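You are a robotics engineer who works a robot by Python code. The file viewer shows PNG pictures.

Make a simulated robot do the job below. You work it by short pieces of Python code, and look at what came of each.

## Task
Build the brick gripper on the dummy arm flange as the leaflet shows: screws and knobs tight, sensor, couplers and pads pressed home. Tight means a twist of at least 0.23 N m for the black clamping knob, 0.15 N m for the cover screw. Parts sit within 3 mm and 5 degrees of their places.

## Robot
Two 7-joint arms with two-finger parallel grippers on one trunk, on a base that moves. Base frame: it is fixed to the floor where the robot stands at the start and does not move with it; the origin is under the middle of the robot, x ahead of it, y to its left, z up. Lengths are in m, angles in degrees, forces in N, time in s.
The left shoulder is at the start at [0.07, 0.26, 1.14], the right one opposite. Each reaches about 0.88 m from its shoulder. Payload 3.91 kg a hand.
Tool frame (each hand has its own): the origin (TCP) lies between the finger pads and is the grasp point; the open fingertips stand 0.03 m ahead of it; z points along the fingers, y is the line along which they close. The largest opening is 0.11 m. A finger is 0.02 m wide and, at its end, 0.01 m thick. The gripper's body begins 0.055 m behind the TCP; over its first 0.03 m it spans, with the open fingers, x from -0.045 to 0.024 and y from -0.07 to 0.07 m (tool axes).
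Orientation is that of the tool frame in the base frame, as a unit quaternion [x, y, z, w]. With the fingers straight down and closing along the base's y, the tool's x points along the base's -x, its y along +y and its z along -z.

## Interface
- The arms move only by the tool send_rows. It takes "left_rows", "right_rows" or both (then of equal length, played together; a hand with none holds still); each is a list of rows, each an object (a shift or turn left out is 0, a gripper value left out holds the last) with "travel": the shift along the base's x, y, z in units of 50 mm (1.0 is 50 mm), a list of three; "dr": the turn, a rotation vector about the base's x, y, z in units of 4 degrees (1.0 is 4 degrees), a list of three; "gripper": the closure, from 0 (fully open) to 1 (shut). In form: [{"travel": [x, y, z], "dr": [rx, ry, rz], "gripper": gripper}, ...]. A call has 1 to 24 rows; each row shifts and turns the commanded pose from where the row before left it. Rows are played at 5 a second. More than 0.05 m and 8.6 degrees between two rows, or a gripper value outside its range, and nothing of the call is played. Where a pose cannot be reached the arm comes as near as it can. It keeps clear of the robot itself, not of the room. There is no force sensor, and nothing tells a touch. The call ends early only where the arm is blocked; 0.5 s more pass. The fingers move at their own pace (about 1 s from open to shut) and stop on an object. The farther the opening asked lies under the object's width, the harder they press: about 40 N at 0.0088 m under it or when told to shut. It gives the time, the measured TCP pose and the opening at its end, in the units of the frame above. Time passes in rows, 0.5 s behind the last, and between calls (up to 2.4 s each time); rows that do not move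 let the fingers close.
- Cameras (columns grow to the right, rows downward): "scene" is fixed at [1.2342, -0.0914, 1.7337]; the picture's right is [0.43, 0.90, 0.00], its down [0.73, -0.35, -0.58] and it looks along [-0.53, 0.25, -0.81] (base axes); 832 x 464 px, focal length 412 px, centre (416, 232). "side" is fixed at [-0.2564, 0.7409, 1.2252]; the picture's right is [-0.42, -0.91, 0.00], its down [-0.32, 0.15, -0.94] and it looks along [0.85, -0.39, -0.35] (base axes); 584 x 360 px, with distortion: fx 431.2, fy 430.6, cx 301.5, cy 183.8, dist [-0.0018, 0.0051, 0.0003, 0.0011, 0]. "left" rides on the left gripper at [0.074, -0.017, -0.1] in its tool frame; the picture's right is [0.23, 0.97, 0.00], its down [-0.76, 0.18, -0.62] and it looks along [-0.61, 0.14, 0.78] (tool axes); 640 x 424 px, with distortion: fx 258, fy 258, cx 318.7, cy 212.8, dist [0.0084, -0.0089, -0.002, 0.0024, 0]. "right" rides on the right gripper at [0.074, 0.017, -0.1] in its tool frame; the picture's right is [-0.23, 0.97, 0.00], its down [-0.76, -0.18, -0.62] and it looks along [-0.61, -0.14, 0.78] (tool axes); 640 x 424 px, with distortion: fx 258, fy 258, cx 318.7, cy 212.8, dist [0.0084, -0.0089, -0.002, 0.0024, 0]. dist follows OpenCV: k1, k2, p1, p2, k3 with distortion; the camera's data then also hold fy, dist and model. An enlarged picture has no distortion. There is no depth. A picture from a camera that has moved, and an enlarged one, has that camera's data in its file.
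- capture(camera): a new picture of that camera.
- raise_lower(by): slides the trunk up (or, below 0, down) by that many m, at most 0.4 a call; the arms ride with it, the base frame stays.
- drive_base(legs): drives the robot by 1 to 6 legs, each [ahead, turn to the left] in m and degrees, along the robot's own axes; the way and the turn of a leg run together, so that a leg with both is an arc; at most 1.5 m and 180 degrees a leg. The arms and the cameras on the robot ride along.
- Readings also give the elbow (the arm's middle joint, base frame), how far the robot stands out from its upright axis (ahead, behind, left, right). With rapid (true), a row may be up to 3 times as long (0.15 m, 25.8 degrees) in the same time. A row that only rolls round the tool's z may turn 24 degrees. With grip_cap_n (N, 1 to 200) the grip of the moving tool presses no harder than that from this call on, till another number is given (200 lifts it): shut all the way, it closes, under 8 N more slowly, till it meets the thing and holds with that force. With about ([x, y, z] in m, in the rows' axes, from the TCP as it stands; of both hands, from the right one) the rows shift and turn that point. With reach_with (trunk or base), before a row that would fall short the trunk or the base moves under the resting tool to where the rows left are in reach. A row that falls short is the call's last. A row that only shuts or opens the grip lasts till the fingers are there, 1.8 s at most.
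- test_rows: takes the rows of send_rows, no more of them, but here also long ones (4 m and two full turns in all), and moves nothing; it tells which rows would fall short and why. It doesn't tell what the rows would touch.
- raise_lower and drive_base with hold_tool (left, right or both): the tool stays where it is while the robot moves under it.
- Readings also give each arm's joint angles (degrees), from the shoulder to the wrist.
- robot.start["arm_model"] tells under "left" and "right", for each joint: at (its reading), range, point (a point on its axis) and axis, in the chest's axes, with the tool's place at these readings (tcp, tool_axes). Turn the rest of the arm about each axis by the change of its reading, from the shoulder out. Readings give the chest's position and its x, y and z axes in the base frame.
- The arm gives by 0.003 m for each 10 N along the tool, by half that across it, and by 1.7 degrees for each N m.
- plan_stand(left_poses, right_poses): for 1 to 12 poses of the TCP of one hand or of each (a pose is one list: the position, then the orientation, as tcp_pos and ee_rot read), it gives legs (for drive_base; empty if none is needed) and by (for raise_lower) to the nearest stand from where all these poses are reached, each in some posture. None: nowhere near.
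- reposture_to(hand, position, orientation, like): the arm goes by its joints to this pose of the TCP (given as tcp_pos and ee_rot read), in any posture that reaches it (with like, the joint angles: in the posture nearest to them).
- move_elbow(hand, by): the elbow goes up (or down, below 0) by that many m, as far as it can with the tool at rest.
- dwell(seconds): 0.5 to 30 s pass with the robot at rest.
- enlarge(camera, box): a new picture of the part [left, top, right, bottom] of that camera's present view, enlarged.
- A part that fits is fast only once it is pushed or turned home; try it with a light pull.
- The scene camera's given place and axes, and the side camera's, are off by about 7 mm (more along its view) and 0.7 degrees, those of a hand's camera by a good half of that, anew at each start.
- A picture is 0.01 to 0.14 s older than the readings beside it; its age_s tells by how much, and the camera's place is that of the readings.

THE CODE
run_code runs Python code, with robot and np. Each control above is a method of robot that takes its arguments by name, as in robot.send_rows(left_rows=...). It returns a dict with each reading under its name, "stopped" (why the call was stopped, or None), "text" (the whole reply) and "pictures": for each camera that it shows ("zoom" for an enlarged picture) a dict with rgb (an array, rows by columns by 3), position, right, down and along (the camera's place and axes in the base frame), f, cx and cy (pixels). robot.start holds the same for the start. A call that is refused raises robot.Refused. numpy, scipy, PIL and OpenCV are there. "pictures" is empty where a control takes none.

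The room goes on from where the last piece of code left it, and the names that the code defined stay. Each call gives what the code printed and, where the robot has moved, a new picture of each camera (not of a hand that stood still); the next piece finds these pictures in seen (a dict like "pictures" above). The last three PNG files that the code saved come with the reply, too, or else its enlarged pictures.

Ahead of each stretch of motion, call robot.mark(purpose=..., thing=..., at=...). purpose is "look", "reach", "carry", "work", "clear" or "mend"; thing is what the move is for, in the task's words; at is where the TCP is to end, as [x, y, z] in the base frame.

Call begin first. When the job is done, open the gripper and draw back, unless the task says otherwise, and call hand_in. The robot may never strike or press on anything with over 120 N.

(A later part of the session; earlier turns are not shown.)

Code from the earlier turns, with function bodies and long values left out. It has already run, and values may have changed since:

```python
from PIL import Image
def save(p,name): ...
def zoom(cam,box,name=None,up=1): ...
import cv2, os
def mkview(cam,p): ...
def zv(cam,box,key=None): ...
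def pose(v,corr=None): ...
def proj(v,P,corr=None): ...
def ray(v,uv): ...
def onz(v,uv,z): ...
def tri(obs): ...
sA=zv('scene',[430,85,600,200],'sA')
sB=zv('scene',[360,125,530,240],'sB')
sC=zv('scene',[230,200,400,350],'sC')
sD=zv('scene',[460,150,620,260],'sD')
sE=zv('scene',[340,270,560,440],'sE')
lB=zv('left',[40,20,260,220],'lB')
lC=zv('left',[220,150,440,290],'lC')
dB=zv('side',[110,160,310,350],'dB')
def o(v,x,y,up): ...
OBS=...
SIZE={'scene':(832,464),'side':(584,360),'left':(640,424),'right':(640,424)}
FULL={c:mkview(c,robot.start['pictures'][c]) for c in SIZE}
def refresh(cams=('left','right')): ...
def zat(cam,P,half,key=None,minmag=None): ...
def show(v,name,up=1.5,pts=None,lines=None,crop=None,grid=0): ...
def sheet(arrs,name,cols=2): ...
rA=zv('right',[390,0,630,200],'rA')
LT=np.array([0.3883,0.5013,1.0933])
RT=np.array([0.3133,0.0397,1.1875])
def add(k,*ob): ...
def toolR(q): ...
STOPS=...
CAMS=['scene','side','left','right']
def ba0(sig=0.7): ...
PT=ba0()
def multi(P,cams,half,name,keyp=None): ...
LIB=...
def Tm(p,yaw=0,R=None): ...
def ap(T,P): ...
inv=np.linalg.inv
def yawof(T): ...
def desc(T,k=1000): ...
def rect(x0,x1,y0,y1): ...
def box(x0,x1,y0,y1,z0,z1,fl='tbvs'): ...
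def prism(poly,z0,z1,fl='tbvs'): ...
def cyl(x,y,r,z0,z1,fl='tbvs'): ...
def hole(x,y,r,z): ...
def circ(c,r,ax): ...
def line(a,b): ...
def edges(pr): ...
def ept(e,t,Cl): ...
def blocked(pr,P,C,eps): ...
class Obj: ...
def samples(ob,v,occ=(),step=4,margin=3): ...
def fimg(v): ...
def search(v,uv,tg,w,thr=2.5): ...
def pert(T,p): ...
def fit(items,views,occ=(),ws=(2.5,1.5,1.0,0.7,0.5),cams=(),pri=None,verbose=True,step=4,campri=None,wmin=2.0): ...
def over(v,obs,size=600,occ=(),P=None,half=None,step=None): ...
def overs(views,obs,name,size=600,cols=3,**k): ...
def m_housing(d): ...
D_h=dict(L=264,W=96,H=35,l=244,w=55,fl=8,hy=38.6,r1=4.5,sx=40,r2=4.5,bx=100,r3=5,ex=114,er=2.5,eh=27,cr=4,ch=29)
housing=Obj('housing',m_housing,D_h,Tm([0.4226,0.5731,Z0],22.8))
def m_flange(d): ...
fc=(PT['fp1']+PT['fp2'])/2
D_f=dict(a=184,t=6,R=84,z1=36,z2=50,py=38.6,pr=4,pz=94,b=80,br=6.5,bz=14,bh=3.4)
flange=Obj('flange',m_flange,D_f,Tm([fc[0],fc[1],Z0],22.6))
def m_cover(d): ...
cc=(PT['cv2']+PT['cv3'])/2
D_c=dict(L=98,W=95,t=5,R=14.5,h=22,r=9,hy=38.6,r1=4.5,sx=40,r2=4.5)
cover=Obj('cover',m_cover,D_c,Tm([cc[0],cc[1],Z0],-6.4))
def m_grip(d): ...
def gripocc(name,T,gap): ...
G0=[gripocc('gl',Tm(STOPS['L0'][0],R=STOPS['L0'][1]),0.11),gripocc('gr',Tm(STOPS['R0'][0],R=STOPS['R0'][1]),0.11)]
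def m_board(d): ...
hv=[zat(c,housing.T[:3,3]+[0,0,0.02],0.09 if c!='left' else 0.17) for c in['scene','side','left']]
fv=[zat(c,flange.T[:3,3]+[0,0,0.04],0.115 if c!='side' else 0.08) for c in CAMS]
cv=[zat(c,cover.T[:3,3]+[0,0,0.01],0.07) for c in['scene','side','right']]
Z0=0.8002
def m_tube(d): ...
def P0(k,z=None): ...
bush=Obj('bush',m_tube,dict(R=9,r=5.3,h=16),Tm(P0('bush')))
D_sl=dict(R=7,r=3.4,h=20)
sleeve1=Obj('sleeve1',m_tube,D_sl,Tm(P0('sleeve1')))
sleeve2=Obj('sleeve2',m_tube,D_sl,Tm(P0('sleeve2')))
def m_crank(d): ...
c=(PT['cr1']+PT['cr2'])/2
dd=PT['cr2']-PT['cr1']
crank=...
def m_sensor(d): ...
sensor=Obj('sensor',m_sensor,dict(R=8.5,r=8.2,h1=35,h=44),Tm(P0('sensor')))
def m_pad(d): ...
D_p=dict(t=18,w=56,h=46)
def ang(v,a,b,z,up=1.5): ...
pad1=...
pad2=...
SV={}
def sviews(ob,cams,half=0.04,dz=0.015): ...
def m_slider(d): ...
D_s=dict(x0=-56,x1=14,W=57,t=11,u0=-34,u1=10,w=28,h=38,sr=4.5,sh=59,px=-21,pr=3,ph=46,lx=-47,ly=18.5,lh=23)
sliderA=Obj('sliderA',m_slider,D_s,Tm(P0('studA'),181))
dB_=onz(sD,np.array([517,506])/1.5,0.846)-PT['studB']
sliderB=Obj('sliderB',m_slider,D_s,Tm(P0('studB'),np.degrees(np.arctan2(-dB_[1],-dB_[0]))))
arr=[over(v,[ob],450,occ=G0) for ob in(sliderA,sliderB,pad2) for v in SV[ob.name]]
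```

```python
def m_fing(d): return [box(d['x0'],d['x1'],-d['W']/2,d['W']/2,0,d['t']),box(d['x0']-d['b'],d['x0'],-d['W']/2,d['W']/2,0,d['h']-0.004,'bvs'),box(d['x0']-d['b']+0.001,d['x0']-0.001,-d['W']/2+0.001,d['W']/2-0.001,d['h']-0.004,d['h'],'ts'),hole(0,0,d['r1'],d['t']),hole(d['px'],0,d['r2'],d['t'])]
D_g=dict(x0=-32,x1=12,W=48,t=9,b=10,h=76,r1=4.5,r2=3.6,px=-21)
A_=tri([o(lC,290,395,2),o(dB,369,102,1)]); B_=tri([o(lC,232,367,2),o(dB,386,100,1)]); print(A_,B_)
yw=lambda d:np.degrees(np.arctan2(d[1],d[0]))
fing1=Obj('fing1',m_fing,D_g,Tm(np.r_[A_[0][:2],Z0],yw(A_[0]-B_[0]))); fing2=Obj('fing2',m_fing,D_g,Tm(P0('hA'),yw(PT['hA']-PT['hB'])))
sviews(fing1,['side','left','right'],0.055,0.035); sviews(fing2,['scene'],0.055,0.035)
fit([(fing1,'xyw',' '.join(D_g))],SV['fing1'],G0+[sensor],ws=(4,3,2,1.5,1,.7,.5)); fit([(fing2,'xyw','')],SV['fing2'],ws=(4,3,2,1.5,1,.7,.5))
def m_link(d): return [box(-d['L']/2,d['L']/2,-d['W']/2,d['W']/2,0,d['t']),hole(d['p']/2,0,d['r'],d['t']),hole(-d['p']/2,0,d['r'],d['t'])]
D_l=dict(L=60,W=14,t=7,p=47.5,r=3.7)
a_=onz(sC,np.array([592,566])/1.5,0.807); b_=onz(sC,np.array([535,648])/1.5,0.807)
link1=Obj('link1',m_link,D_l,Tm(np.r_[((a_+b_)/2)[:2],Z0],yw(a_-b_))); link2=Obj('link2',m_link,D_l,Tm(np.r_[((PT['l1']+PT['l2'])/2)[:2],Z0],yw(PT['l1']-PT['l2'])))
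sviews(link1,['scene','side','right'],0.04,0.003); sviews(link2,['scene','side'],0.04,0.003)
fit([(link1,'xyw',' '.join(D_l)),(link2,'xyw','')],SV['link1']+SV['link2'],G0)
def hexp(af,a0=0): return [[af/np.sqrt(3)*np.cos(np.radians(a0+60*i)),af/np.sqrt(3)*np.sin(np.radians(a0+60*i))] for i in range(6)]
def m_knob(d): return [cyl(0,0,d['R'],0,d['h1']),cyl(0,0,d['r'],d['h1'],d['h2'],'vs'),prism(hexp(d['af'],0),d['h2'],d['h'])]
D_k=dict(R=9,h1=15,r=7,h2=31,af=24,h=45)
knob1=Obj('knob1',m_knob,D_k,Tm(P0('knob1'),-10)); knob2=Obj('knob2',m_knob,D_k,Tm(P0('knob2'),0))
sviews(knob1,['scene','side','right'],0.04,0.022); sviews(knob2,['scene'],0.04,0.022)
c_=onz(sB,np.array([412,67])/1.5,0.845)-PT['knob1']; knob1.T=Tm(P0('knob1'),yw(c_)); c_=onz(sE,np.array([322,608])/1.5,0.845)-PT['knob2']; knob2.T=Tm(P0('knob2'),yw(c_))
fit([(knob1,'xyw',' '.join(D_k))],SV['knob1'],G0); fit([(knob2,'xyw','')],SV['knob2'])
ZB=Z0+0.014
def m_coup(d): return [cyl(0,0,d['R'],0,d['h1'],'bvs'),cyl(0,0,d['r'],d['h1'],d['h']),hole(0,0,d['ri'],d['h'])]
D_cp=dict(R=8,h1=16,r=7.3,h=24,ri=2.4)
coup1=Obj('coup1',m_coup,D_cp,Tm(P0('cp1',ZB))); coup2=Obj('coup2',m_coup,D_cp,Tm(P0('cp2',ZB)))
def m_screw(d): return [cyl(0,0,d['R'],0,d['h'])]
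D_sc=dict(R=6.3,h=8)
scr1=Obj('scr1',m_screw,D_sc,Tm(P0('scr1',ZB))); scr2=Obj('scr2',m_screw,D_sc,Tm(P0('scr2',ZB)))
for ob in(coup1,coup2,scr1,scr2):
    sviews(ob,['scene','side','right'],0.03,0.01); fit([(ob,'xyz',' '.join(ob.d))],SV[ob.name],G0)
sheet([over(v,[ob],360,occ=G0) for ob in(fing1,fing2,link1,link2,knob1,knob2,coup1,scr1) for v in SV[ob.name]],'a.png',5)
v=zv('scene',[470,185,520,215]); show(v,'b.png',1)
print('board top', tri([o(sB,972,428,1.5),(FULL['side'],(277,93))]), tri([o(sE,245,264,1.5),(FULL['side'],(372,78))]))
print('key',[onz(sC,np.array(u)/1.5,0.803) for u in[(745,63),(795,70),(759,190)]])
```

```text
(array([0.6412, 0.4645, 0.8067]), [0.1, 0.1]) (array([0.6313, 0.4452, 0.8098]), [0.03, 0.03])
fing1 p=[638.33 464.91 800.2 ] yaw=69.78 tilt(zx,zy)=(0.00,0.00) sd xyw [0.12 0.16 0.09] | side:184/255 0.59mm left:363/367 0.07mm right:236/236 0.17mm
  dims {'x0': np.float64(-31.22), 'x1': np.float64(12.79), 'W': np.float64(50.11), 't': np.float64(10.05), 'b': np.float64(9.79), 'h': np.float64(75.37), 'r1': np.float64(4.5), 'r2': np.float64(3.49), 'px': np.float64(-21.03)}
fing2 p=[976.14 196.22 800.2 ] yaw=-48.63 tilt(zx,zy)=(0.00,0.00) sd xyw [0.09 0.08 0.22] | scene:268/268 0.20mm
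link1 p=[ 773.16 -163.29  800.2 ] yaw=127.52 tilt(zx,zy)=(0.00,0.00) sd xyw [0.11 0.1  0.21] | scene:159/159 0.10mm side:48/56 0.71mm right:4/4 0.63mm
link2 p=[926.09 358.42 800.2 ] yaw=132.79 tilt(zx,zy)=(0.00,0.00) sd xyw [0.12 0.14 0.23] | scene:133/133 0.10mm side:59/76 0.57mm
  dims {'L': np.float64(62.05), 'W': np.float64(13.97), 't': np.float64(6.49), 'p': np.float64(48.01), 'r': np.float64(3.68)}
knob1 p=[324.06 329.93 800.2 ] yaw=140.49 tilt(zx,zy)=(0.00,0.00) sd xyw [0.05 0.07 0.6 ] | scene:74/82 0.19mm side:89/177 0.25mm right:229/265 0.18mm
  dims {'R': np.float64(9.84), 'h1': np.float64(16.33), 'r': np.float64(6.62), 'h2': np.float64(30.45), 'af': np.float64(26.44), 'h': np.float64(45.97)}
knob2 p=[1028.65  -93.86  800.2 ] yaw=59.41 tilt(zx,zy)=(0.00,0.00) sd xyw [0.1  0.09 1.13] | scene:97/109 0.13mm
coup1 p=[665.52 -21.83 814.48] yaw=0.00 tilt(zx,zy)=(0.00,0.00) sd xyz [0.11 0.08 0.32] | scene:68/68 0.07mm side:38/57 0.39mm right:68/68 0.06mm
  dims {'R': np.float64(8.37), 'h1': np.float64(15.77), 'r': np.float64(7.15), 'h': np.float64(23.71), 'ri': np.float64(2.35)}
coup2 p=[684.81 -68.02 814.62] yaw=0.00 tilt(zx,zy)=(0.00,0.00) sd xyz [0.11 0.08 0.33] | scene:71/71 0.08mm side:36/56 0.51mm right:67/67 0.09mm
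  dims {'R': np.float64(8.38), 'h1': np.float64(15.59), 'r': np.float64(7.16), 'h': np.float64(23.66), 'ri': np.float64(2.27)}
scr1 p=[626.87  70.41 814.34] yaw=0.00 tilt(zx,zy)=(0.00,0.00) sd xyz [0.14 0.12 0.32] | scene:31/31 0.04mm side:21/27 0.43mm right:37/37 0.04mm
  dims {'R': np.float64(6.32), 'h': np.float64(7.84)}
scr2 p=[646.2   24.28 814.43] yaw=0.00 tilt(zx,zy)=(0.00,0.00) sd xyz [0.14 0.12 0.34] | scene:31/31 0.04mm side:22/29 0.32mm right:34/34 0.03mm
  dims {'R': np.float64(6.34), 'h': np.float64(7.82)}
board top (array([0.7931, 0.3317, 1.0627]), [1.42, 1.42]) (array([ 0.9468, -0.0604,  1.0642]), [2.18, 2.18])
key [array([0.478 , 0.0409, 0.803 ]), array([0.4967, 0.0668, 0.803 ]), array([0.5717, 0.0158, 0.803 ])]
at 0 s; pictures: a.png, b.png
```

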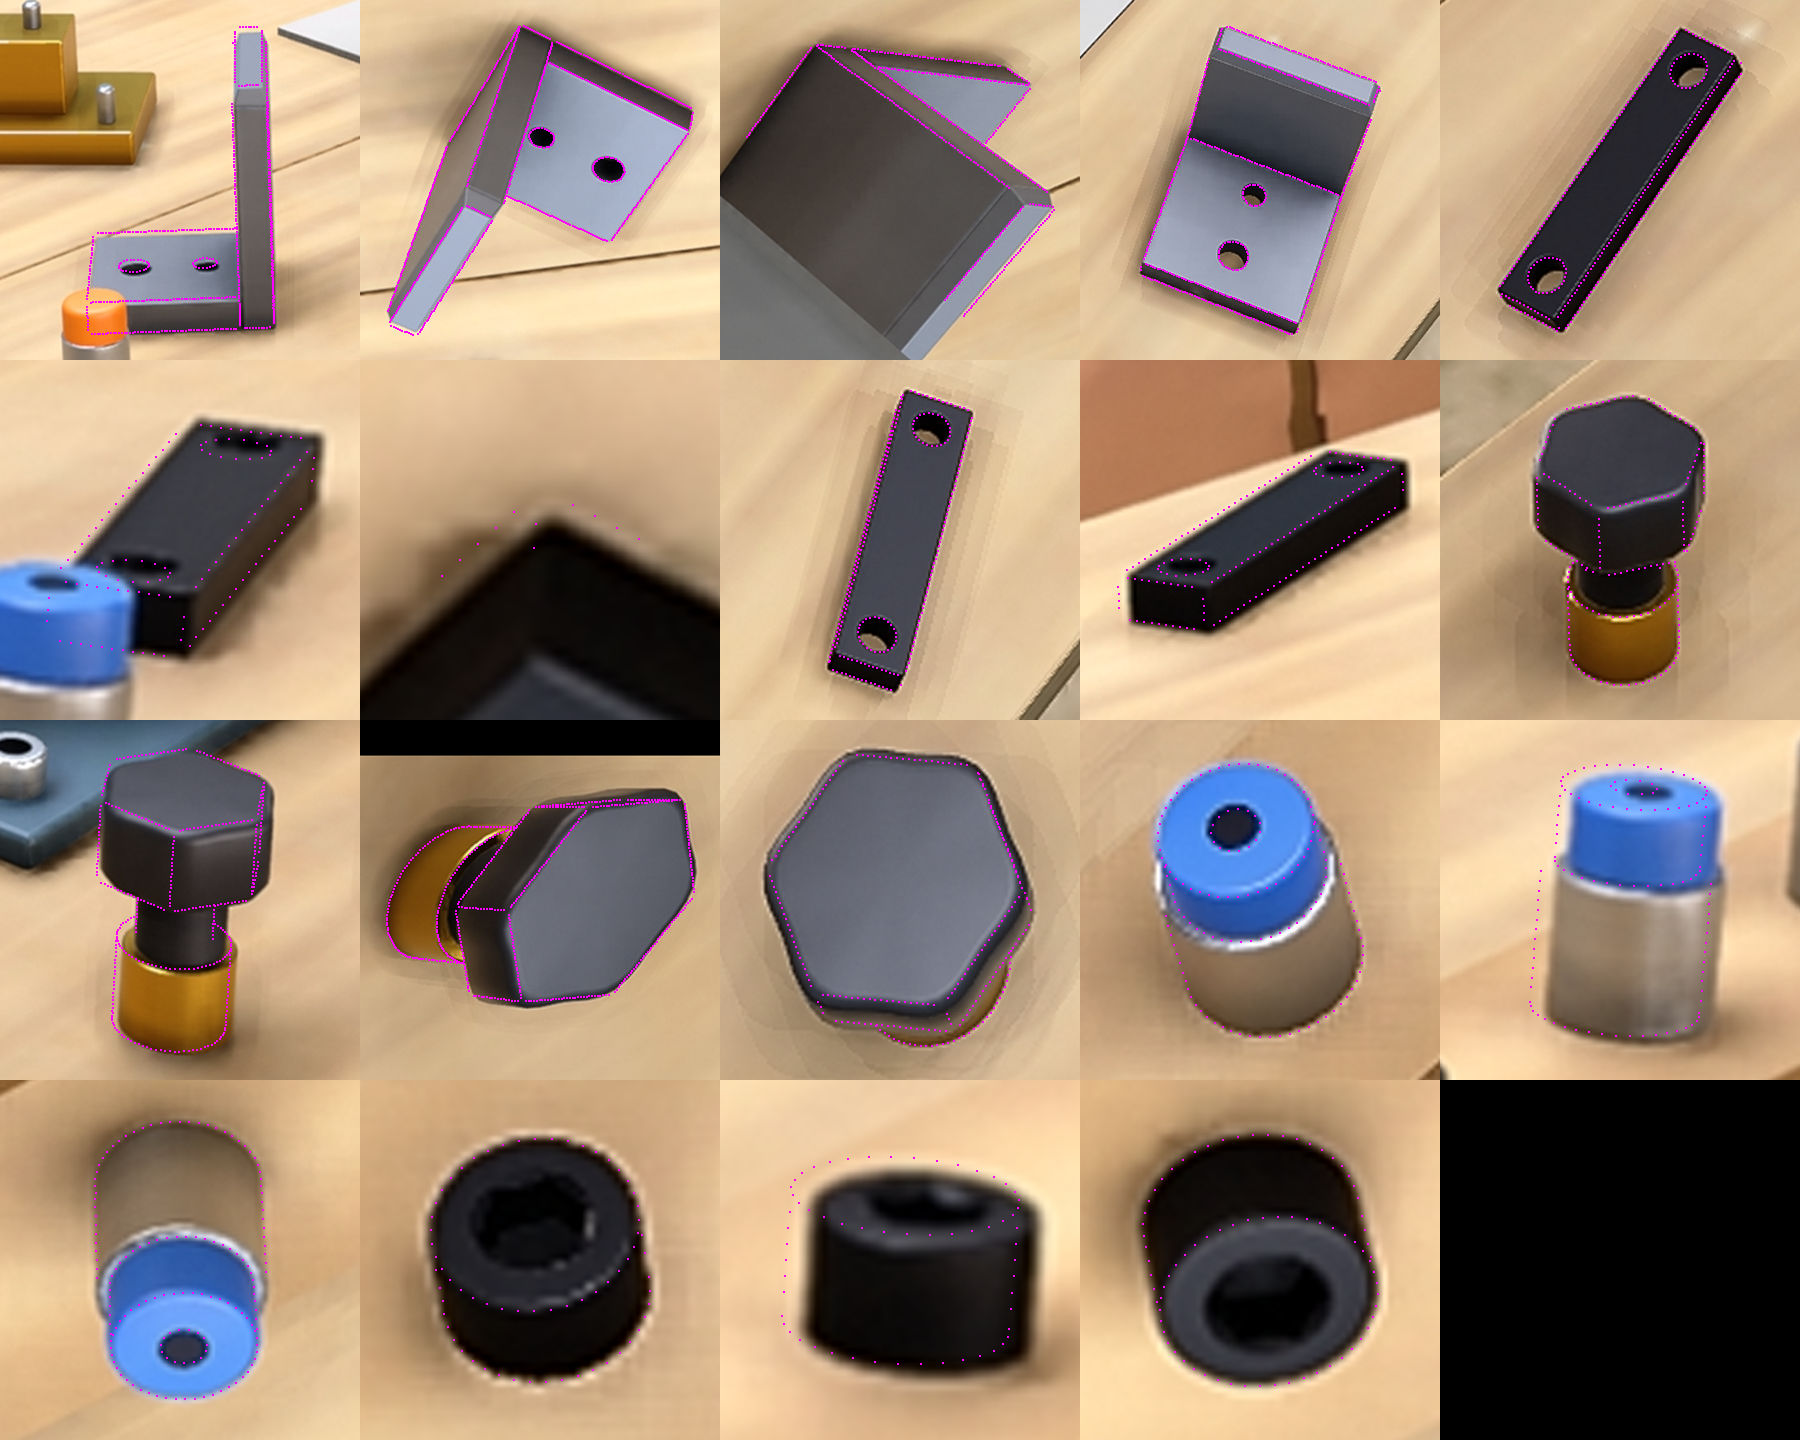

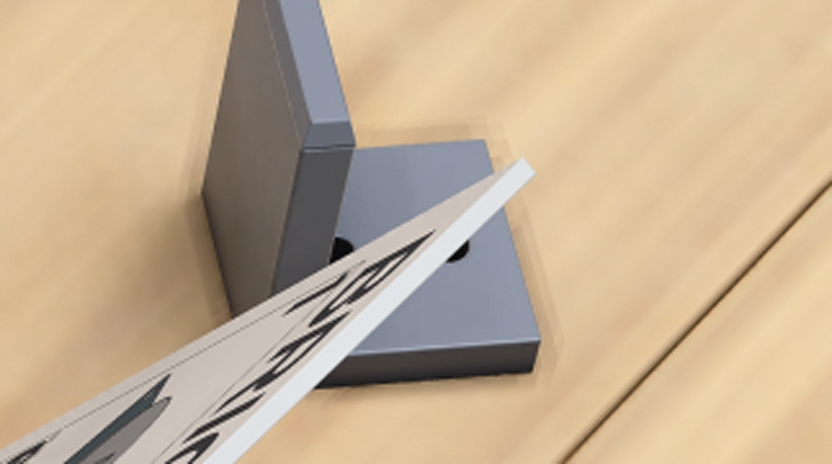

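```python
def rel(v1,v2):
    # warp v2 into v1's pixels by the given intrinsics, then measure the left-over shift
    k=v1['f']/v2['f']; A=np.array([[k,0,v1['cx']-0.5-k*(v2['cx']-0.5)],[0,k,v1['cy']-0.5-k*(v2['cy']-0.5)]])
    g1=cv2.cvtColor(v1['rgb'],cv2.COLOR_RGB2GRAY).astype(np.float32); g2=cv2.cvtColor(v2['rgb'],cv2.COLOR_RGB2GRAY).astype(np.float32)
    w=cv2.warpAffine(g2,A,g1.shape[::-1],flags=cv2.INTER_CUBIC); g1=cv2.GaussianBlur(g1,(0,0),max(0.5,k*0.6))
    M=np.eye(2,3,dtype=np.float32); cc,M=cv2.findTransformECC(g1[20:-20,20:-20],w[20:-20,20:-20],M,cv2.MOTION_TRANSLATION,(3,100,1e-6),None,5); return M[:,2],cc
for cam,c in[('side',(245,225)),('side',(400,190)),('scene',(490,150)),('left',(365,125))]:
    W,H=SIZE[cam]; b=lambda m:[c[0]-W/2/m,c[1]-H/2/m,c[0]+W/2/m,c[1]+H/2/m]
    v1=zv(cam,b(6)); print(cam,v1['rgb'].shape,v1['f'],v1['cx'],v1['cy'],'exp',(FULL[cam]['cx']-c[0])*6+W/2,(FULL[cam]['cy']-c[1])*6+H/2)
    for m in[6,5.5,5,4,3,2.5,2]:
        v2=zv(cam,b(m)); print('  ',m,v2['rgb'].shape,round(v2['f']/FULL[cam]['f'],3),rel(v1,v2))
Image.new('RGB',(8,8)).save('a.png')
```

```text
side (359, 584, 3) 2578.1 630.0 -67.1 exp 631.0 -67.19999999999993
   6 (359, 584, 3) 5.979 (array([-0.0024,  0.0006], dtype=float32), 0.9999157389378982)
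   5.5 (359, 584, 3) 5.483 (array([ 0.0083, -0.1105], dtype=float32), 0.9990475982457753)
   5 (359, 584, 3) 4.981 (array([ 0.0555, -0.2305], dtype=float32), 0.9980711196607414)
   4 (359, 584, 3) 3.984 (array([ 0.0207, -0.3307], dtype=float32), 0.9960968752649613)
   3 (359, 584, 3) 2.987 (array([ 0.0391, -0.6274], dtype=float32), 0.9959879721849397)
   2.5 (359, 584, 3) 2.489 (array([ 0.2155, -0.5983], dtype=float32), 0.9940861270782978)
   2 (359, 584, 3) 1.991 (array([-0.1103, -0.5439], dtype=float32), 0.9936692783122913)
side (359, 584, 3) 2581.7 -297.2 142.5 exp -299.0 142.80000000000007
   6 (359, 584, 3) 5.987 (array([-0.    ,  0.0001], dtype=float32), 0.9998069443641108)
   5.5 (359, 584, 3) 5.49 (array([-0.0541,  0.0163], dtype=float32), 0.9986191968876584)
   5 (359, 584, 3) 4.987 (array([-0.0021,  0.0333], dtype=float32), 0.9979954109457654)
   4 (359, 584, 3) 3.988 (array([ 0.1409, -0.0218], dtype=float32), 0.9959110564024245)
   3 (359, 584, 3) 2.99 (array([ 0.0917, -0.2497], dtype=float32), 0.9908582332437759)
   2.5 (359, 584, 3) 2.492 (array([ 0.2013, -0.399 ], dtype=float32), 0.9840484443945158)
   2 (359, 584, 3) 1.994 (array([ 0.3443, -0.3271], dtype=float32), 0.9751397885427875)
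scene (464, 832, 3) 2473.1 -27.6 723.6 exp -28.0 724.0
   6 (464, 832, 3) 5.995 (array([ 0.0015, -0.0021], dtype=float32), 0.9998682099355488)
   5.5 (464, 832, 3) 5.498 (array([-0.0241,  0.0168], dtype=float32), 0.9994222917338926)
   5 (464, 832, 3) 5.0 (array([ 0.0199, -0.0148], dtype=float32), 0.9990027873148891)
   4 (464, 832, 3) 4.0 (array([ 0.0377, -0.0772], dtype=float32), 0.9973450172375254)
   3 (464, 832, 3) 3.0 (array([-0.045 , -0.0416], dtype=float32), 0.9955623275798143)
   2.5 (464, 832, 3) 2.5 (array([ 0.0715, -0.2045], dtype=float32), 0.9933277494483531)
   2 (464, 832, 3) 2.0 (array([ 0.1162, -0.2329], dtype=float32), 0.9906830341399444)
left (422, 640, 3) 1547.6 44.1 735.5 exp 42.19999999999993 738.8000000000001
   6 (422, 640, 3) 5.998 (array([-0.0131, -0.0084], dtype=float32), 0.9982643227880168)
   5.5 (422, 640, 3) 5.5 (array([0.0105, 0.0822], dtype=float32), 0.9990948071794468)
   5 (422, 640, 3) 4.991 (array([0.0278, 0.042 ], dtype=float32), 0.9981822307353588)
   4 (422, 640, 3) 3.999 (array([0.2108, 0.0107], dtype=float32), 0.9962545866915389)
   3 (422, 640, 3) 2.998 (array([0.2183, 0.0743], dtype=float32), 0.9956173534937434)
   2.5 (422, 640, 3) 2.498 (array([0.2134, 0.0844], dtype=float32), 0.9944206745758928)
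   2 (422, 640, 3) 1.997 (array([0.4484, 0.134 ], dtype=float32), 0.9923361259371904)
at 0 s; pictures: a.png
```

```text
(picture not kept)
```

```python
TL0=Tm(STOPS['L0'][0],R=STOPS['L0'][1]); TR0=Tm(STOPS['R0'][0],R=STOPS['R0'][1])
arr=[]
for cam,T in[('left',TL0),('right',TR0)]:
    for p,h in[((0.0235,-0.046,-0.065),0.008),((0.0235,0.025,-0.065),0.008),((0,-0.055,0.02),0.03),((0,0.055,0.02),0.03)]:
        P=ap(T,p); v=zat(cam,P,h); gp=Obj('g',lambda d:[box(-0.01,0.01,0.055,0.065,-0.05,0.03),box(-0.01,0.01,-0.065,-0.055,-0.05,0.03)]+[circ((0.0235,y,-0.065),0.002,0) for y in(-.046,-.0252,.0252,.046)],{},T)
        arr.append(over(v,[gp],450,P=P,half=h*0.9))
for cam,T,sx in[('side',TL0,1),('scene',TL0,-1)]:
    for p,h in[((0.0235*sx,-0.035,-0.065),0.025),((0,-0.055,0.01),0.03)]:
        P=ap(T,p); v=zat(cam,P,h); gp=Obj('g',lambda d:[box(-0.01,0.01,0.055,0.065,-0.05,0.03),box(-0.01,0.01,-0.065,-0.055,-0.05,0.03)]+[circ((0.0235*sx,y,-0.065),0.002,0) for y in(-.046,-.0252,.0252,.046)],{},T)
        arr.append(over(v,[gp],450,P=P,half=h*0.9))
sheet(arr,'a.png',4)
```

```text
at 0 s; pictures: a.png
```

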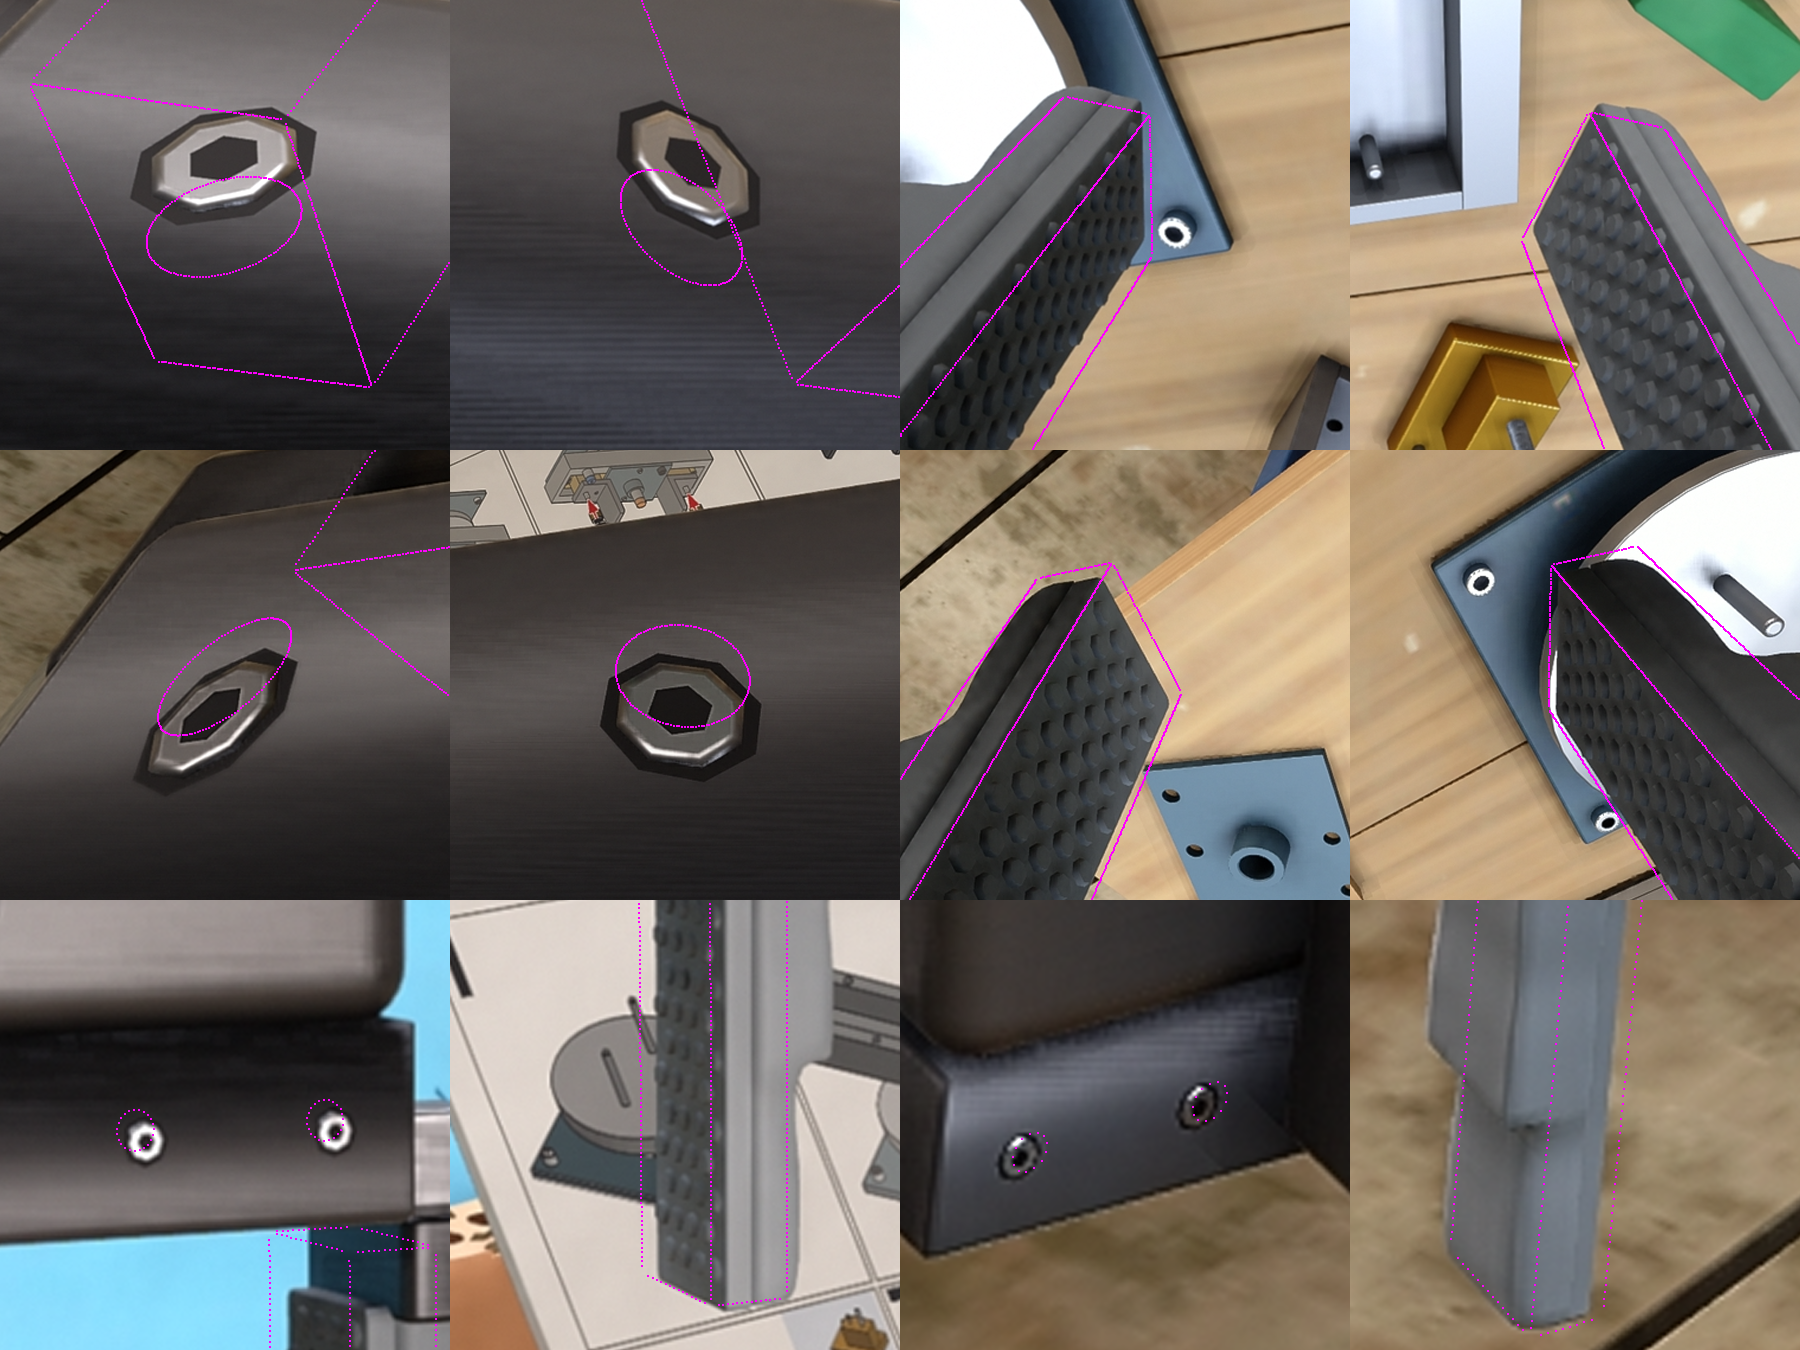

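```python
LIB=LIB.replace("            for v in views:\n","            for v in (views[o.name] if isinstance(views,dict) else views):\n")
LIB=LIB.replace("np.array([10,10,10,10,10,20.] if pri is None else pri,float)[ii] for ii in idx]","np.array(getattr(o,'pri',None) or pri or [10,10,10,10,10,20.],float)[ii] for ii,o in zip(idx,obs)]")
LIB=LIB.replace("{k:round(d[k],2) for d,k in dims}","' '.join('%s=%.2f'%(k,d[k]) for d,k in dims)")
open('lib.py','w').write(LIB); _O=Obj; exec(LIB)
def m_tool(d):
    g=d['g']/2; pr=[box(-d['sx']+0.0006,d['sx']-0.0006,-0.0575,0.0575,-0.13,-0.0555,'s'),box(-0.05,-0.0235,-0.016,0.016,-0.11,-0.06,'s')]
    for s in(1,-1):
        y=s*(g+d['yo']); pr+=[box(-d['hw'],d['hw'],*sorted([y,s*(g+0.011)]),-0.055,d['zt'],'s'),box(-0.0105,0.0105,*sorted([s*(g+0.003),s*(g+0.017)]),-0.075,0.006,'s')]
        pr+=[line((-d['hw']+.001,y,d['zt']),(d['hw']-.001,y,d['zt'])),line((d['hw'],y,-0.02),(d['hw'],y,d['zt']-.001)),line((-d['hw'],y,-0.02),(-d['hw'],y,d['zt']-.001))]
        for u in(1,-1):
            for yy in(d['a'],d['b']): pr+=[circ((u*d['sx'],s*yy,d['sz']),d['r1'],0),circ((u*d['sx'],s*yy,d['sz']),d['r2'],0)]
    return pr
D_t=dict(g=110,sx=23.6,yo=0.7,hw=10,zt=30,a=46,b=25.2,sz=-65,r1=1.9,r2=0.83)
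toolL=Obj('gl',m_tool,D_t,Tm(STOPS['L0'][0]+[-0.0015,-0.0004,-0.001],R=STOPS['L0'][1])); toolR_=Obj('gr',m_tool,D_t,Tm(STOPS['R0'][0]+[0.0008,-0.0003,0.001],R=STOPS['R0'][1]))
def toolviews(cam,T,g=0.11):
    return [zat(cam,ap(T,p),h) for p,h in[((0.0235,-0.036,-0.065),0.014),((0.0235,0.036,-0.065),0.014),((0,-g/2,0.01),0.03),((0,g/2,0.01),0.03)]]
SV['gl']=toolviews('left',TL0)+[zat('side',LT+[0,0,0.02],0.065),zat('scene',LT+[0,0,0.02],0.065)]
SV['gr']=toolviews('right',TR0)+[zat('scene',RT+[0,0,0.02],0.065)]
for t in(toolL,toolR_): t.pri=[1,1,1,.15,.15,.15]
fit([(toolL,'xyzabw',''),(toolR_,'xyzabw','')],SV,ws=(0.6,0.5,0.4,0.3))
SV['housing']=hv; SV['flange']=fv; SV['cover']=cv
ALL=[housing,flange,cover,bush,sleeve1,sleeve2,crank,sensor,pad1,pad2,sliderA,sliderB,fing1,fing2,link1,link2,knob1,knob2,coup1,coup2,scr1,scr2]
D_h.update(bx=100,sx=40); D_c.update(sx=40); D_f.update(b=80)
items=[(housing,'xyw','L W H l w hy r1 r2 r3 ex cr er fl'),(flange,'xyw','R z1 z2 py pr bz bh'),(cover,'xyw','L W t R h r hy r1 r2'),(bush,'xy','R r h'),(crank,'xyw','R r h py pr'),(sensor,'xy','R h'),(pad1,'xyw','t w h'),(pad2,'xyw',''),(sliderA,'xyw','x0 x1 W t u0 u1 w h px lx ly'),(sliderB,'xyw',''),(fing1,'xyw','x0 x1 W t b h r1 r2 px'),(link2,'xyw','t'),(coup1,'xyz',''),(coup2,'xyz',''),(scr1,'xyz',''),(scr2,'xyz',''),(sleeve2,'xy','h'),(toolL,'xyzabw','sx yo hw zt a b r1 r2'),(toolR_,'xyzabw','')]
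for ob in(housing,cover): ob.T[2,3]=Z0
import time; t0=time.time()
fit(items,SV,ws=(1.2,1.0,0.7,0.5),cams=CAMS,step=6); print(time.time()-t0)
sheet([over(v,[t],400) for t in(toolL,toolR_) for v in SV[t.name]]+[over(SV[k][1],[ob],400) for k,ob in[('bush',bush),('scr1',scr1),('cover',cover),('sliderB',sliderB)]],'a.png',5)
```

```text
gl p=[ 386.64  500.93 1092.42] yaw=-180.00 tilt(zx,zy)=(0.10,-0.19) sd xyzabw [0.04 0.03 0.04 0.03 0.04 0.04] | left:88/134 0.16mm left:116/122 0.09mm left:133/133 0.09mm left:70/147 0.02mm side:138/138 0.20mm scene:95/95 0.51mm
gr p=[ 313.44   39.43 1188.43] yaw=179.97 tilt(zx,zy)=(-0.24,0.03) sd xyzabw [0.05 0.03 0.04 0.03 0.05 0.03] | right:120/130 0.12mm right:139/149 0.11mm right:109/148 0.08mm right:112/133 0.07mm scene:130/130 0.21mm
housing p=[422.24 573.31 800.2 ] yaw=22.76 tilt(zx,zy)=(0.00,0.00) sd xyw [0.64 0.58 0.06] | scene:641/641 0.08mm side:567/570 0.05mm left:368/372 0.12mm
flange p=[503.2  273.85 800.2 ] yaw=22.70 tilt(zx,zy)=(0.00,0.00) sd xyw [0.58 0.58 0.07] | scene:522/524 0.19mm side:466/480 0.13mm left:393/398 0.19mm right:419/419 0.32mm
cover p=[ 642.63 -210.38  800.2 ] yaw=-6.34 tilt(zx,zy)=(0.00,0.00) sd xyw [0.75 0.66 0.08] | scene:362/362 0.05mm side:235/236 0.07mm right:317/329 0.04mm
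bush p=[337.55 263.88 800.2 ] yaw=0.00 tilt(zx,zy)=(0.00,0.00) sd xy [0.58 0.57] | scene:36/38 0.21mm side:59/60 0.15mm right:94/94 0.10mm
crank p=[702.21 610.79 800.2 ] yaw=-5.86 tilt(zx,zy)=(0.00,0.00) sd xyw [0.67 0.67 0.35] | scene:113/113 0.06mm side:127/127 0.11mm left:150/150 0.11mm right:177/177 0.09mm
sensor p=[546.04 505.72 800.2 ] yaw=0.00 tilt(zx,zy)=(0.00,0.00) sd xy [0.62 0.6 ] | scene:51/51 0.17mm side:72/75 0.08mm left:82/87 0.12mm right:95/103 0.09mm
pad1 p=[258.56 621.57 800.2 ] yaw=-83.50 tilt(zx,zy)=(0.00,0.00) sd xyw [0.67 0.6  0.11] | scene:83/84 0.20mm side:184/186 0.06mm
pad2 p=[447.77 699.34 800.2 ] yaw=-20.28 tilt(zx,zy)=(0.00,0.00) sd xyw [0.69 0.6  0.12] | scene:91/92 0.16mm side:180/191 0.07mm left:179/189 0.13mm
sliderA p=[630.3  712.95 800.2 ] yaw=179.23 tilt(zx,zy)=(0.00,0.00) sd xyw [0.72 0.65 0.12] | scene:191/196 0.12mm side:232/234 0.17mm left:286/291 0.11mm
sliderB p=[786.8  471.31 800.2 ] yaw=63.98 tilt(zx,zy)=(0.00,0.00) sd xyw [0.63 0.7  0.2 ] | scene:218/219 0.14mm side:209/213 0.20mm
fing1 p=[637.56 465.11 800.2 ] yaw=69.76 tilt(zx,zy)=(0.00,0.00) sd xyw [0.63 0.66 0.11] | side:188/188 0.17mm left:258/262 0.05mm right:172/172 0.15mm
link2 p=[926.09 358.13 800.2 ] yaw=132.84 tilt(zx,zy)=(0.00,0.00) sd xyw [0.63 0.78 0.25] | scene:94/94 0.08mm side:58/61 0.07mm
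coup1 p=[664.94 -21.98 813.99] yaw=0.00 tilt(zx,zy)=(0.00,0.00) sd xyz [0.67 0.65 0.15] | scene:46/46 0.07mm side:41/41 0.12mm right:50/50 0.08mm
coup2 p=[684.23 -68.21 813.98] yaw=0.00 tilt(zx,zy)=(0.00,0.00) sd xyz [0.69 0.66 0.16] | scene:45/45 0.06mm side:40/40 0.17mm right:48/48 0.10mm
scr1 p=[626.29  70.35 813.86] yaw=0.00 tilt(zx,zy)=(0.00,0.00) sd xyz [0.64 0.63 0.19] | scene:20/20 0.06mm side:20/20 0.11mm right:27/27 0.09mm
scr2 p=[645.62  24.18 813.84] yaw=0.00 tilt(zx,zy)=(0.00,0.00) sd xyz [0.66 0.65 0.19] | scene:20/20 0.04mm side:20/20 0.11mm right:26/26 0.06mm
sleeve2 p=[794.31 550.23 800.2 ] yaw=0.00 tilt(zx,zy)=(0.00,0.00) sd xy [0.67 0.72] | scene:36/36 0.05mm side:35/36 0.05mm
gl p=[ 386.79  501.09 1091.71] yaw=179.97 tilt(zx,zy)=(0.03,-0.02) sd xyzabw [0.61 0.57 0.2  0.03 0.08 0.07] | left:85/89 0.08mm left:81/81 0.08mm left:90/90 0.02mm left:100/100 0.07mm side:94/94 0.12mm scene:63/63 0.10mm
gr p=[ 313.29   39.31 1188.63] yaw=179.95 tilt(zx,zy)=(-0.11,0.00) sd xyzabw [0.62 0.58 0.29 0.03 0.08 0.07] | right:87/87 0.07mm right:98/98 0.07mm right:101/101 0.04mm right:91/91 0.05mm scene:89/89 0.17mm
  dims L=272.15 W=96.22 H=35.36 l=256.21 w=57.99 hy=38.53 r1=4.17 r2=4.09 r3=5.07 ex=119.95 cr=4.80 er=2.87 fl=7.18 R=84.66 z1=35.29 z2=49.24 py=38.49 pr=3.93 bz=15.60 bh=3.26 L=115.90 W=96.16 t=5.55 R=14.75 h=23.30 r=9.27 hy=38.59 r1=4.57 r2=4.58 R=8.68 r=6.01 h=15.75 R=26.88 r=9.34 h=11.18 py=18.51 pr=2.93 R=8.88 h=44.72 t=19.50 w=59.08 h=49.04 x0=-56.76 x1=16.45 W=56.12 t=11.72 u0=-32.85 u1=12.59 w=27.52 h=37.22 px=-21.03 lx=-46.92 ly=18.70 x0=-31.15 x1=12.88 W=49.83 t=9.29 b=9.82 h=74.96 r1=4.45 r2=3.46 px=-21.02 t=7.20 h=19.19 sx=23.51 yo=0.88 hw=9.80 zt=29.30 a=46.00 b=25.26 r1=1.85 r2=0.88
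  cam scene [ 5.3643 -5.2429  1.2261] [ 0.1067 -0.3341 -0.6474]
  cam side [-3.2905  0.6958 -3.7916] [-0.2335  0.1684 -0.2282]
  cam left [1.9114 1.4568 0.7795] [-0.2621  0.0116 -0.0384]
  cam right [0.8844 0.4635 4.3156] [ 0.0919  0.3844 -0.0522]
15.893337726593018
at 0 s; pictures: a.png
```

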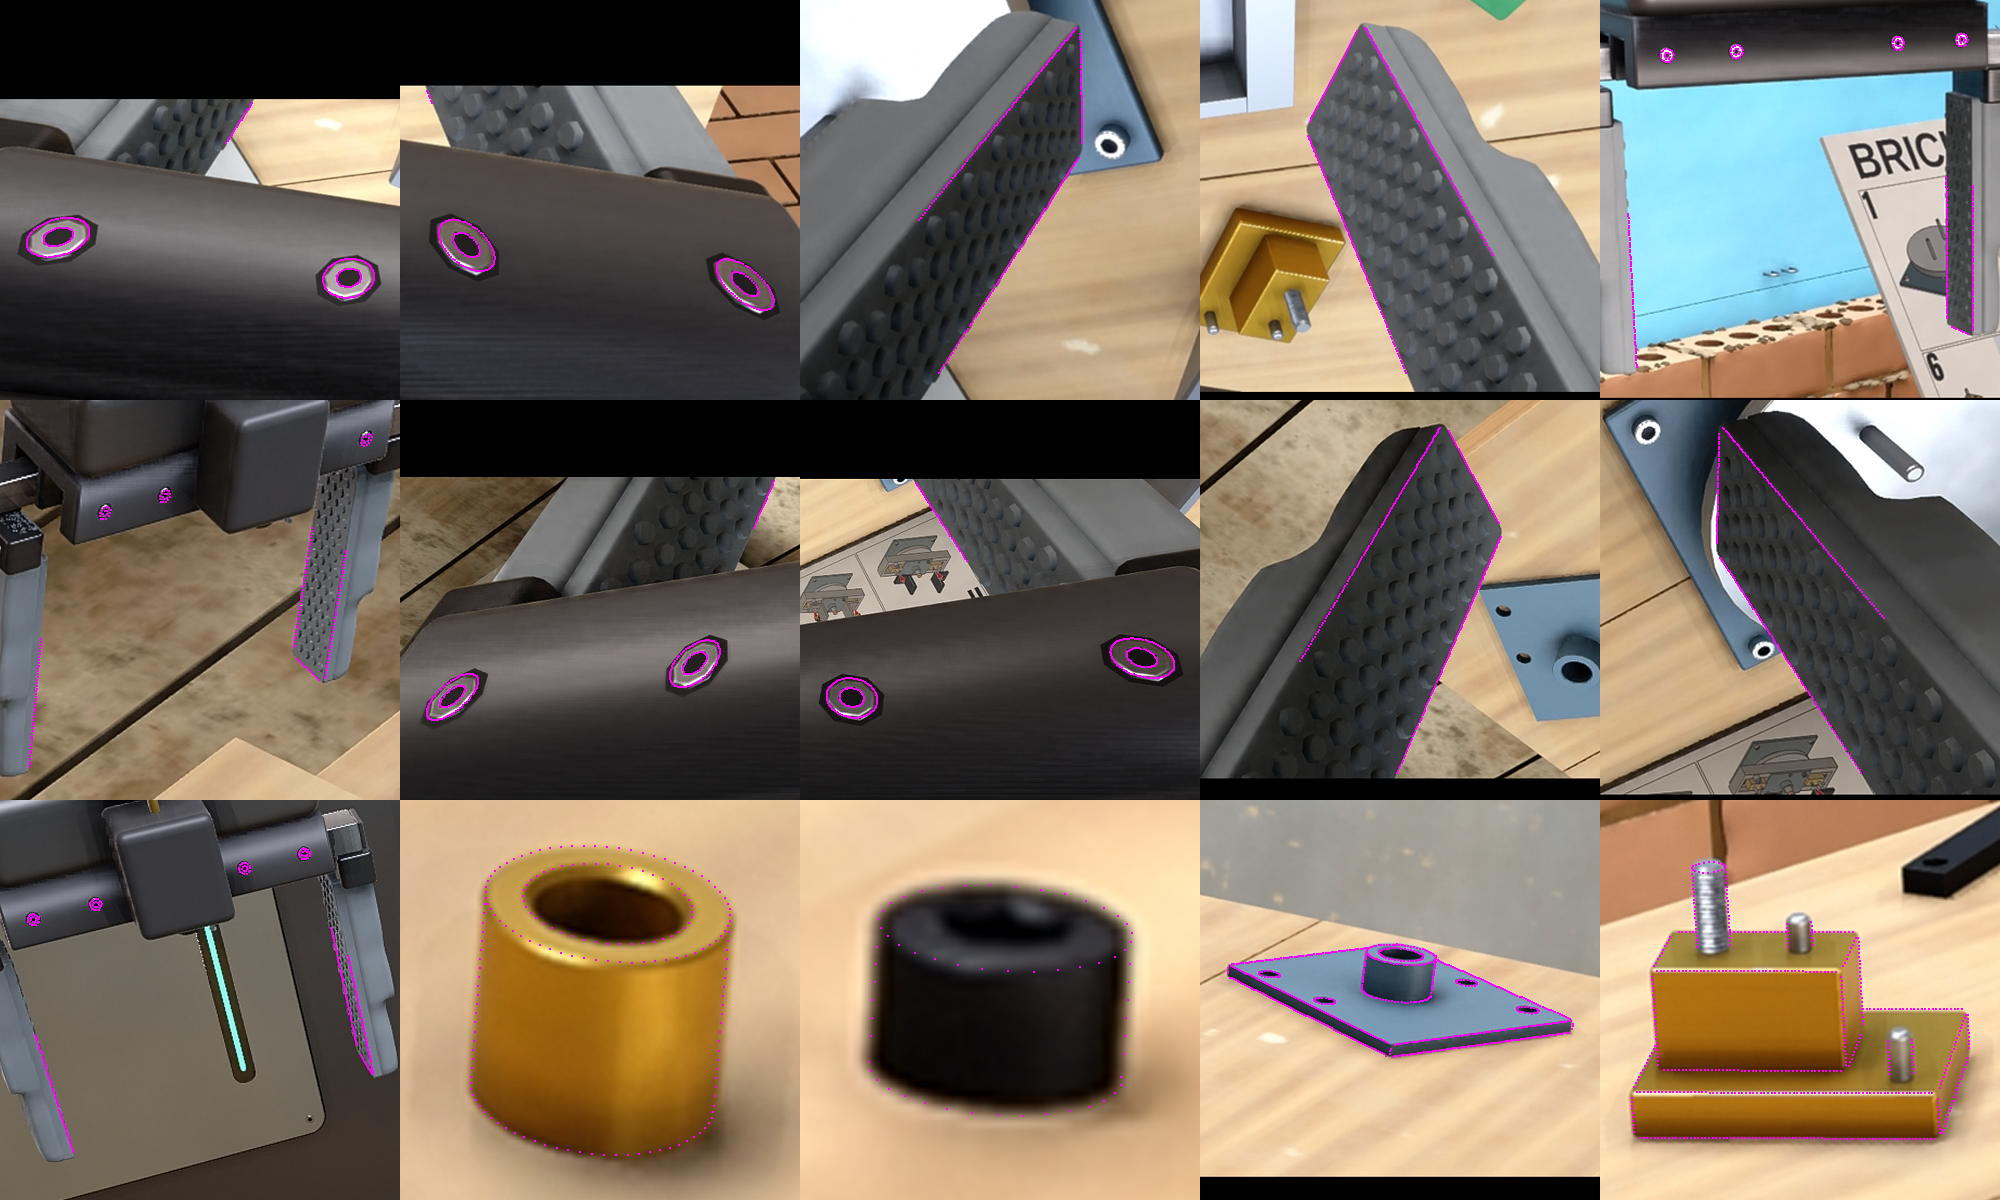

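```python
Z0=0.7995
for ob in ALL:
    if ob.T[2,3]<0.805: ob.T[2,3]=Z0
for d,ks in[(D_h,'H fl eh ch'),(D_f,'t z1 z2 bz'),(D_c,'t h'),(bush.d,'h'),(crank.d,'h ph'),(sensor.d,'h h1'),(D_p,'h'),(D_s,'t h sh ph lh'),(D_g,'t h'),(D_l,'t'),(D_sl,'h'),(D_k,'h1 h2 h')]:
    for k in ks.split(): d[k]+=0.7
G0=[toolL,toolR_]
for ob,dn in[(housing,'H fl'),(flange,'z2 pr'),(cover,'t h'),(bush,'R h'),(sleeve2,'R r h'),(sleeve1,''),(crank,'h ph'),(sensor,'h h1 r R'),(pad1,'h'),(pad2,''),(sliderA,'t h sh'),(sliderB,''),(fing1,'t h'),(fing2,''),(link2,'t L W p r'),(link1,''),(knob1,'R h1 r h2 af h'),(knob2,'')]:
    fit([(ob,'xy' if ob in(bush,sleeve1,sleeve2,sensor) else 'xyw',dn)],SV,G0+[housing,pad2,sensor,coup2],ws=(1,.7,.5))
show(zv('scene',[150,0,450,260]),'a.png',1.8); show(zv('side',[380,170,584,360]),'b.png',2); show(zv('right',[150,0,450,180]),'c.png',2)
```

```text
housing p=[422.23 573.31 799.5 ] yaw=22.76 tilt(zx,zy)=(0.00,0.00) sd xyw [0.05 0.03 0.02] | scene:933/933 0.09mm side:830/834 0.06mm left:545/550 0.13mm
  dims H=36.06 fl=7.88
flange p=[503.18 273.84 799.5 ] yaw=22.71 tilt(zx,zy)=(0.00,0.00) sd xyw [0.03 0.03 0.04] | scene:780/781 0.26mm side:681/707 0.13mm left:576/585 0.23mm right:615/615 0.38mm
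  dims z2=49.94 pr=3.93
cover p=[ 642.64 -210.43  799.5 ] yaw=-6.33 tilt(zx,zy)=(0.00,0.00) sd xyw [0.04 0.03 0.05] | scene:529/529 0.08mm side:349/350 0.13mm right:465/483 0.08mm
  dims t=6.23 h=23.97
bush p=[337.57 263.92 799.5 ] yaw=0.00 tilt(zx,zy)=(0.00,0.00) sd xy [0.05 0.05] | scene:52/53 0.21mm side:89/89 0.10mm right:139/139 0.05mm
  dims R=8.64 h=16.42
sleeve2 p=[794.33 550.25 799.5 ] yaw=0.00 tilt(zx,zy)=(0.00,0.00) sd xy [0.16 0.13] | scene:49/49 0.10mm side:49/51 0.08mm
  dims R=6.88 r=3.18 h=19.87
sleeve1 p=[530.54 711.36 799.5 ] yaw=0.00 tilt(zx,zy)=(0.00,0.00) sd xy [0.17 0.12] | scene:44/44 0.12mm side:43/43 0.10mm
crank p=[702.28 610.85 799.5 ] yaw=-5.81 tilt(zx,zy)=(0.00,0.00) sd xyw [0.05 0.04 0.27] | scene:165/166 0.13mm side:179/179 0.15mm left:212/213 0.14mm right:258/258 0.13mm
  dims h=11.83 ph=23.53
sensor p=[546.04 505.73 799.5 ] yaw=0.00 tilt(zx,zy)=(0.00,0.00) sd xy [0.05 0.04] | scene:68/68 0.13mm side:104/106 0.10mm left:116/124 0.11mm right:135/148 0.07mm
  dims h=45.46 h1=36.55 r=8.31 R=8.88
pad1 p=[258.57 621.55 799.5 ] yaw=-83.52 tilt(zx,zy)=(0.00,0.00) sd xyw [0.16 0.04 0.08] | scene:114/114 0.18mm side:257/266 0.07mm
  dims h=49.60
pad2 p=[447.79 699.36 799.5 ] yaw=-20.29 tilt(zx,zy)=(0.00,0.00) sd xyw [0.04 0.04 0.09] | scene:122/124 0.25mm side:244/272 0.15mm left:257/269 0.10mm
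sliderA p=[630.31 712.96 799.5 ] yaw=179.34 tilt(zx,zy)=(0.00,0.00) sd xyw [0.06 0.04 0.1 ] | scene:256/259 0.20mm side:312/313 0.27mm left:392/395 0.15mm
  dims t=12.25 h=37.91 sh=59.11
sliderB p=[786.71 471.42 799.5 ] yaw=64.10 tilt(zx,zy)=(0.00,0.00) sd xyw [0.09 0.07 0.19] | scene:292/293 0.16mm side:271/277 0.33mm
fing1 p=[637.73 465.08 799.5 ] yaw=69.74 tilt(zx,zy)=(0.00,0.00) sd xyw [0.06 0.03 0.07] | side:254/254 0.13mm left:363/368 0.05mm right:244/244 0.19mm
  dims t=9.83 h=75.64
fing2 p=[975.58 196.43 799.5 ] yaw=-48.78 tilt(zx,zy)=(0.00,0.00) sd xyw [0.08 0.08 0.2 ] | scene:264/267 0.15mm
link2 p=[926.09 358.19 799.5 ] yaw=132.83 tilt(zx,zy)=(0.00,0.00) sd xyw [0.11 0.12 0.22] | scene:133/133 0.06mm side:74/75 0.14mm
  dims t=7.86 L=61.60 W=13.92 p=48.02 r=3.62
link1 p=[ 773.28 -163.32  799.5 ] yaw=127.48 tilt(zx,zy)=(0.00,0.00) sd xyw [0.09 0.1  0.21] | scene:159/159 0.16mm side:46/48 0.28mm right:66/66 0.35mm
knob1 p=[323.74 330.05 799.5 ] yaw=143.75 tilt(zx,zy)=(0.00,0.00) sd xyw [0.05 0.05 0.54] | scene:75/83 0.27mm side:126/174 0.22mm right:231/265 0.16mm
  dims R=9.42 h1=16.10 r=7.33 h2=31.14 af=26.51 h=46.49
knob2 p=[1028.6   -93.82  799.5 ] yaw=59.44 tilt(zx,zy)=(0.00,0.00) sd xyw [0.11 0.1  1.16] | scene:96/108 0.20mm
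at 0 s; pictures: a.png, b.png, c.png
```

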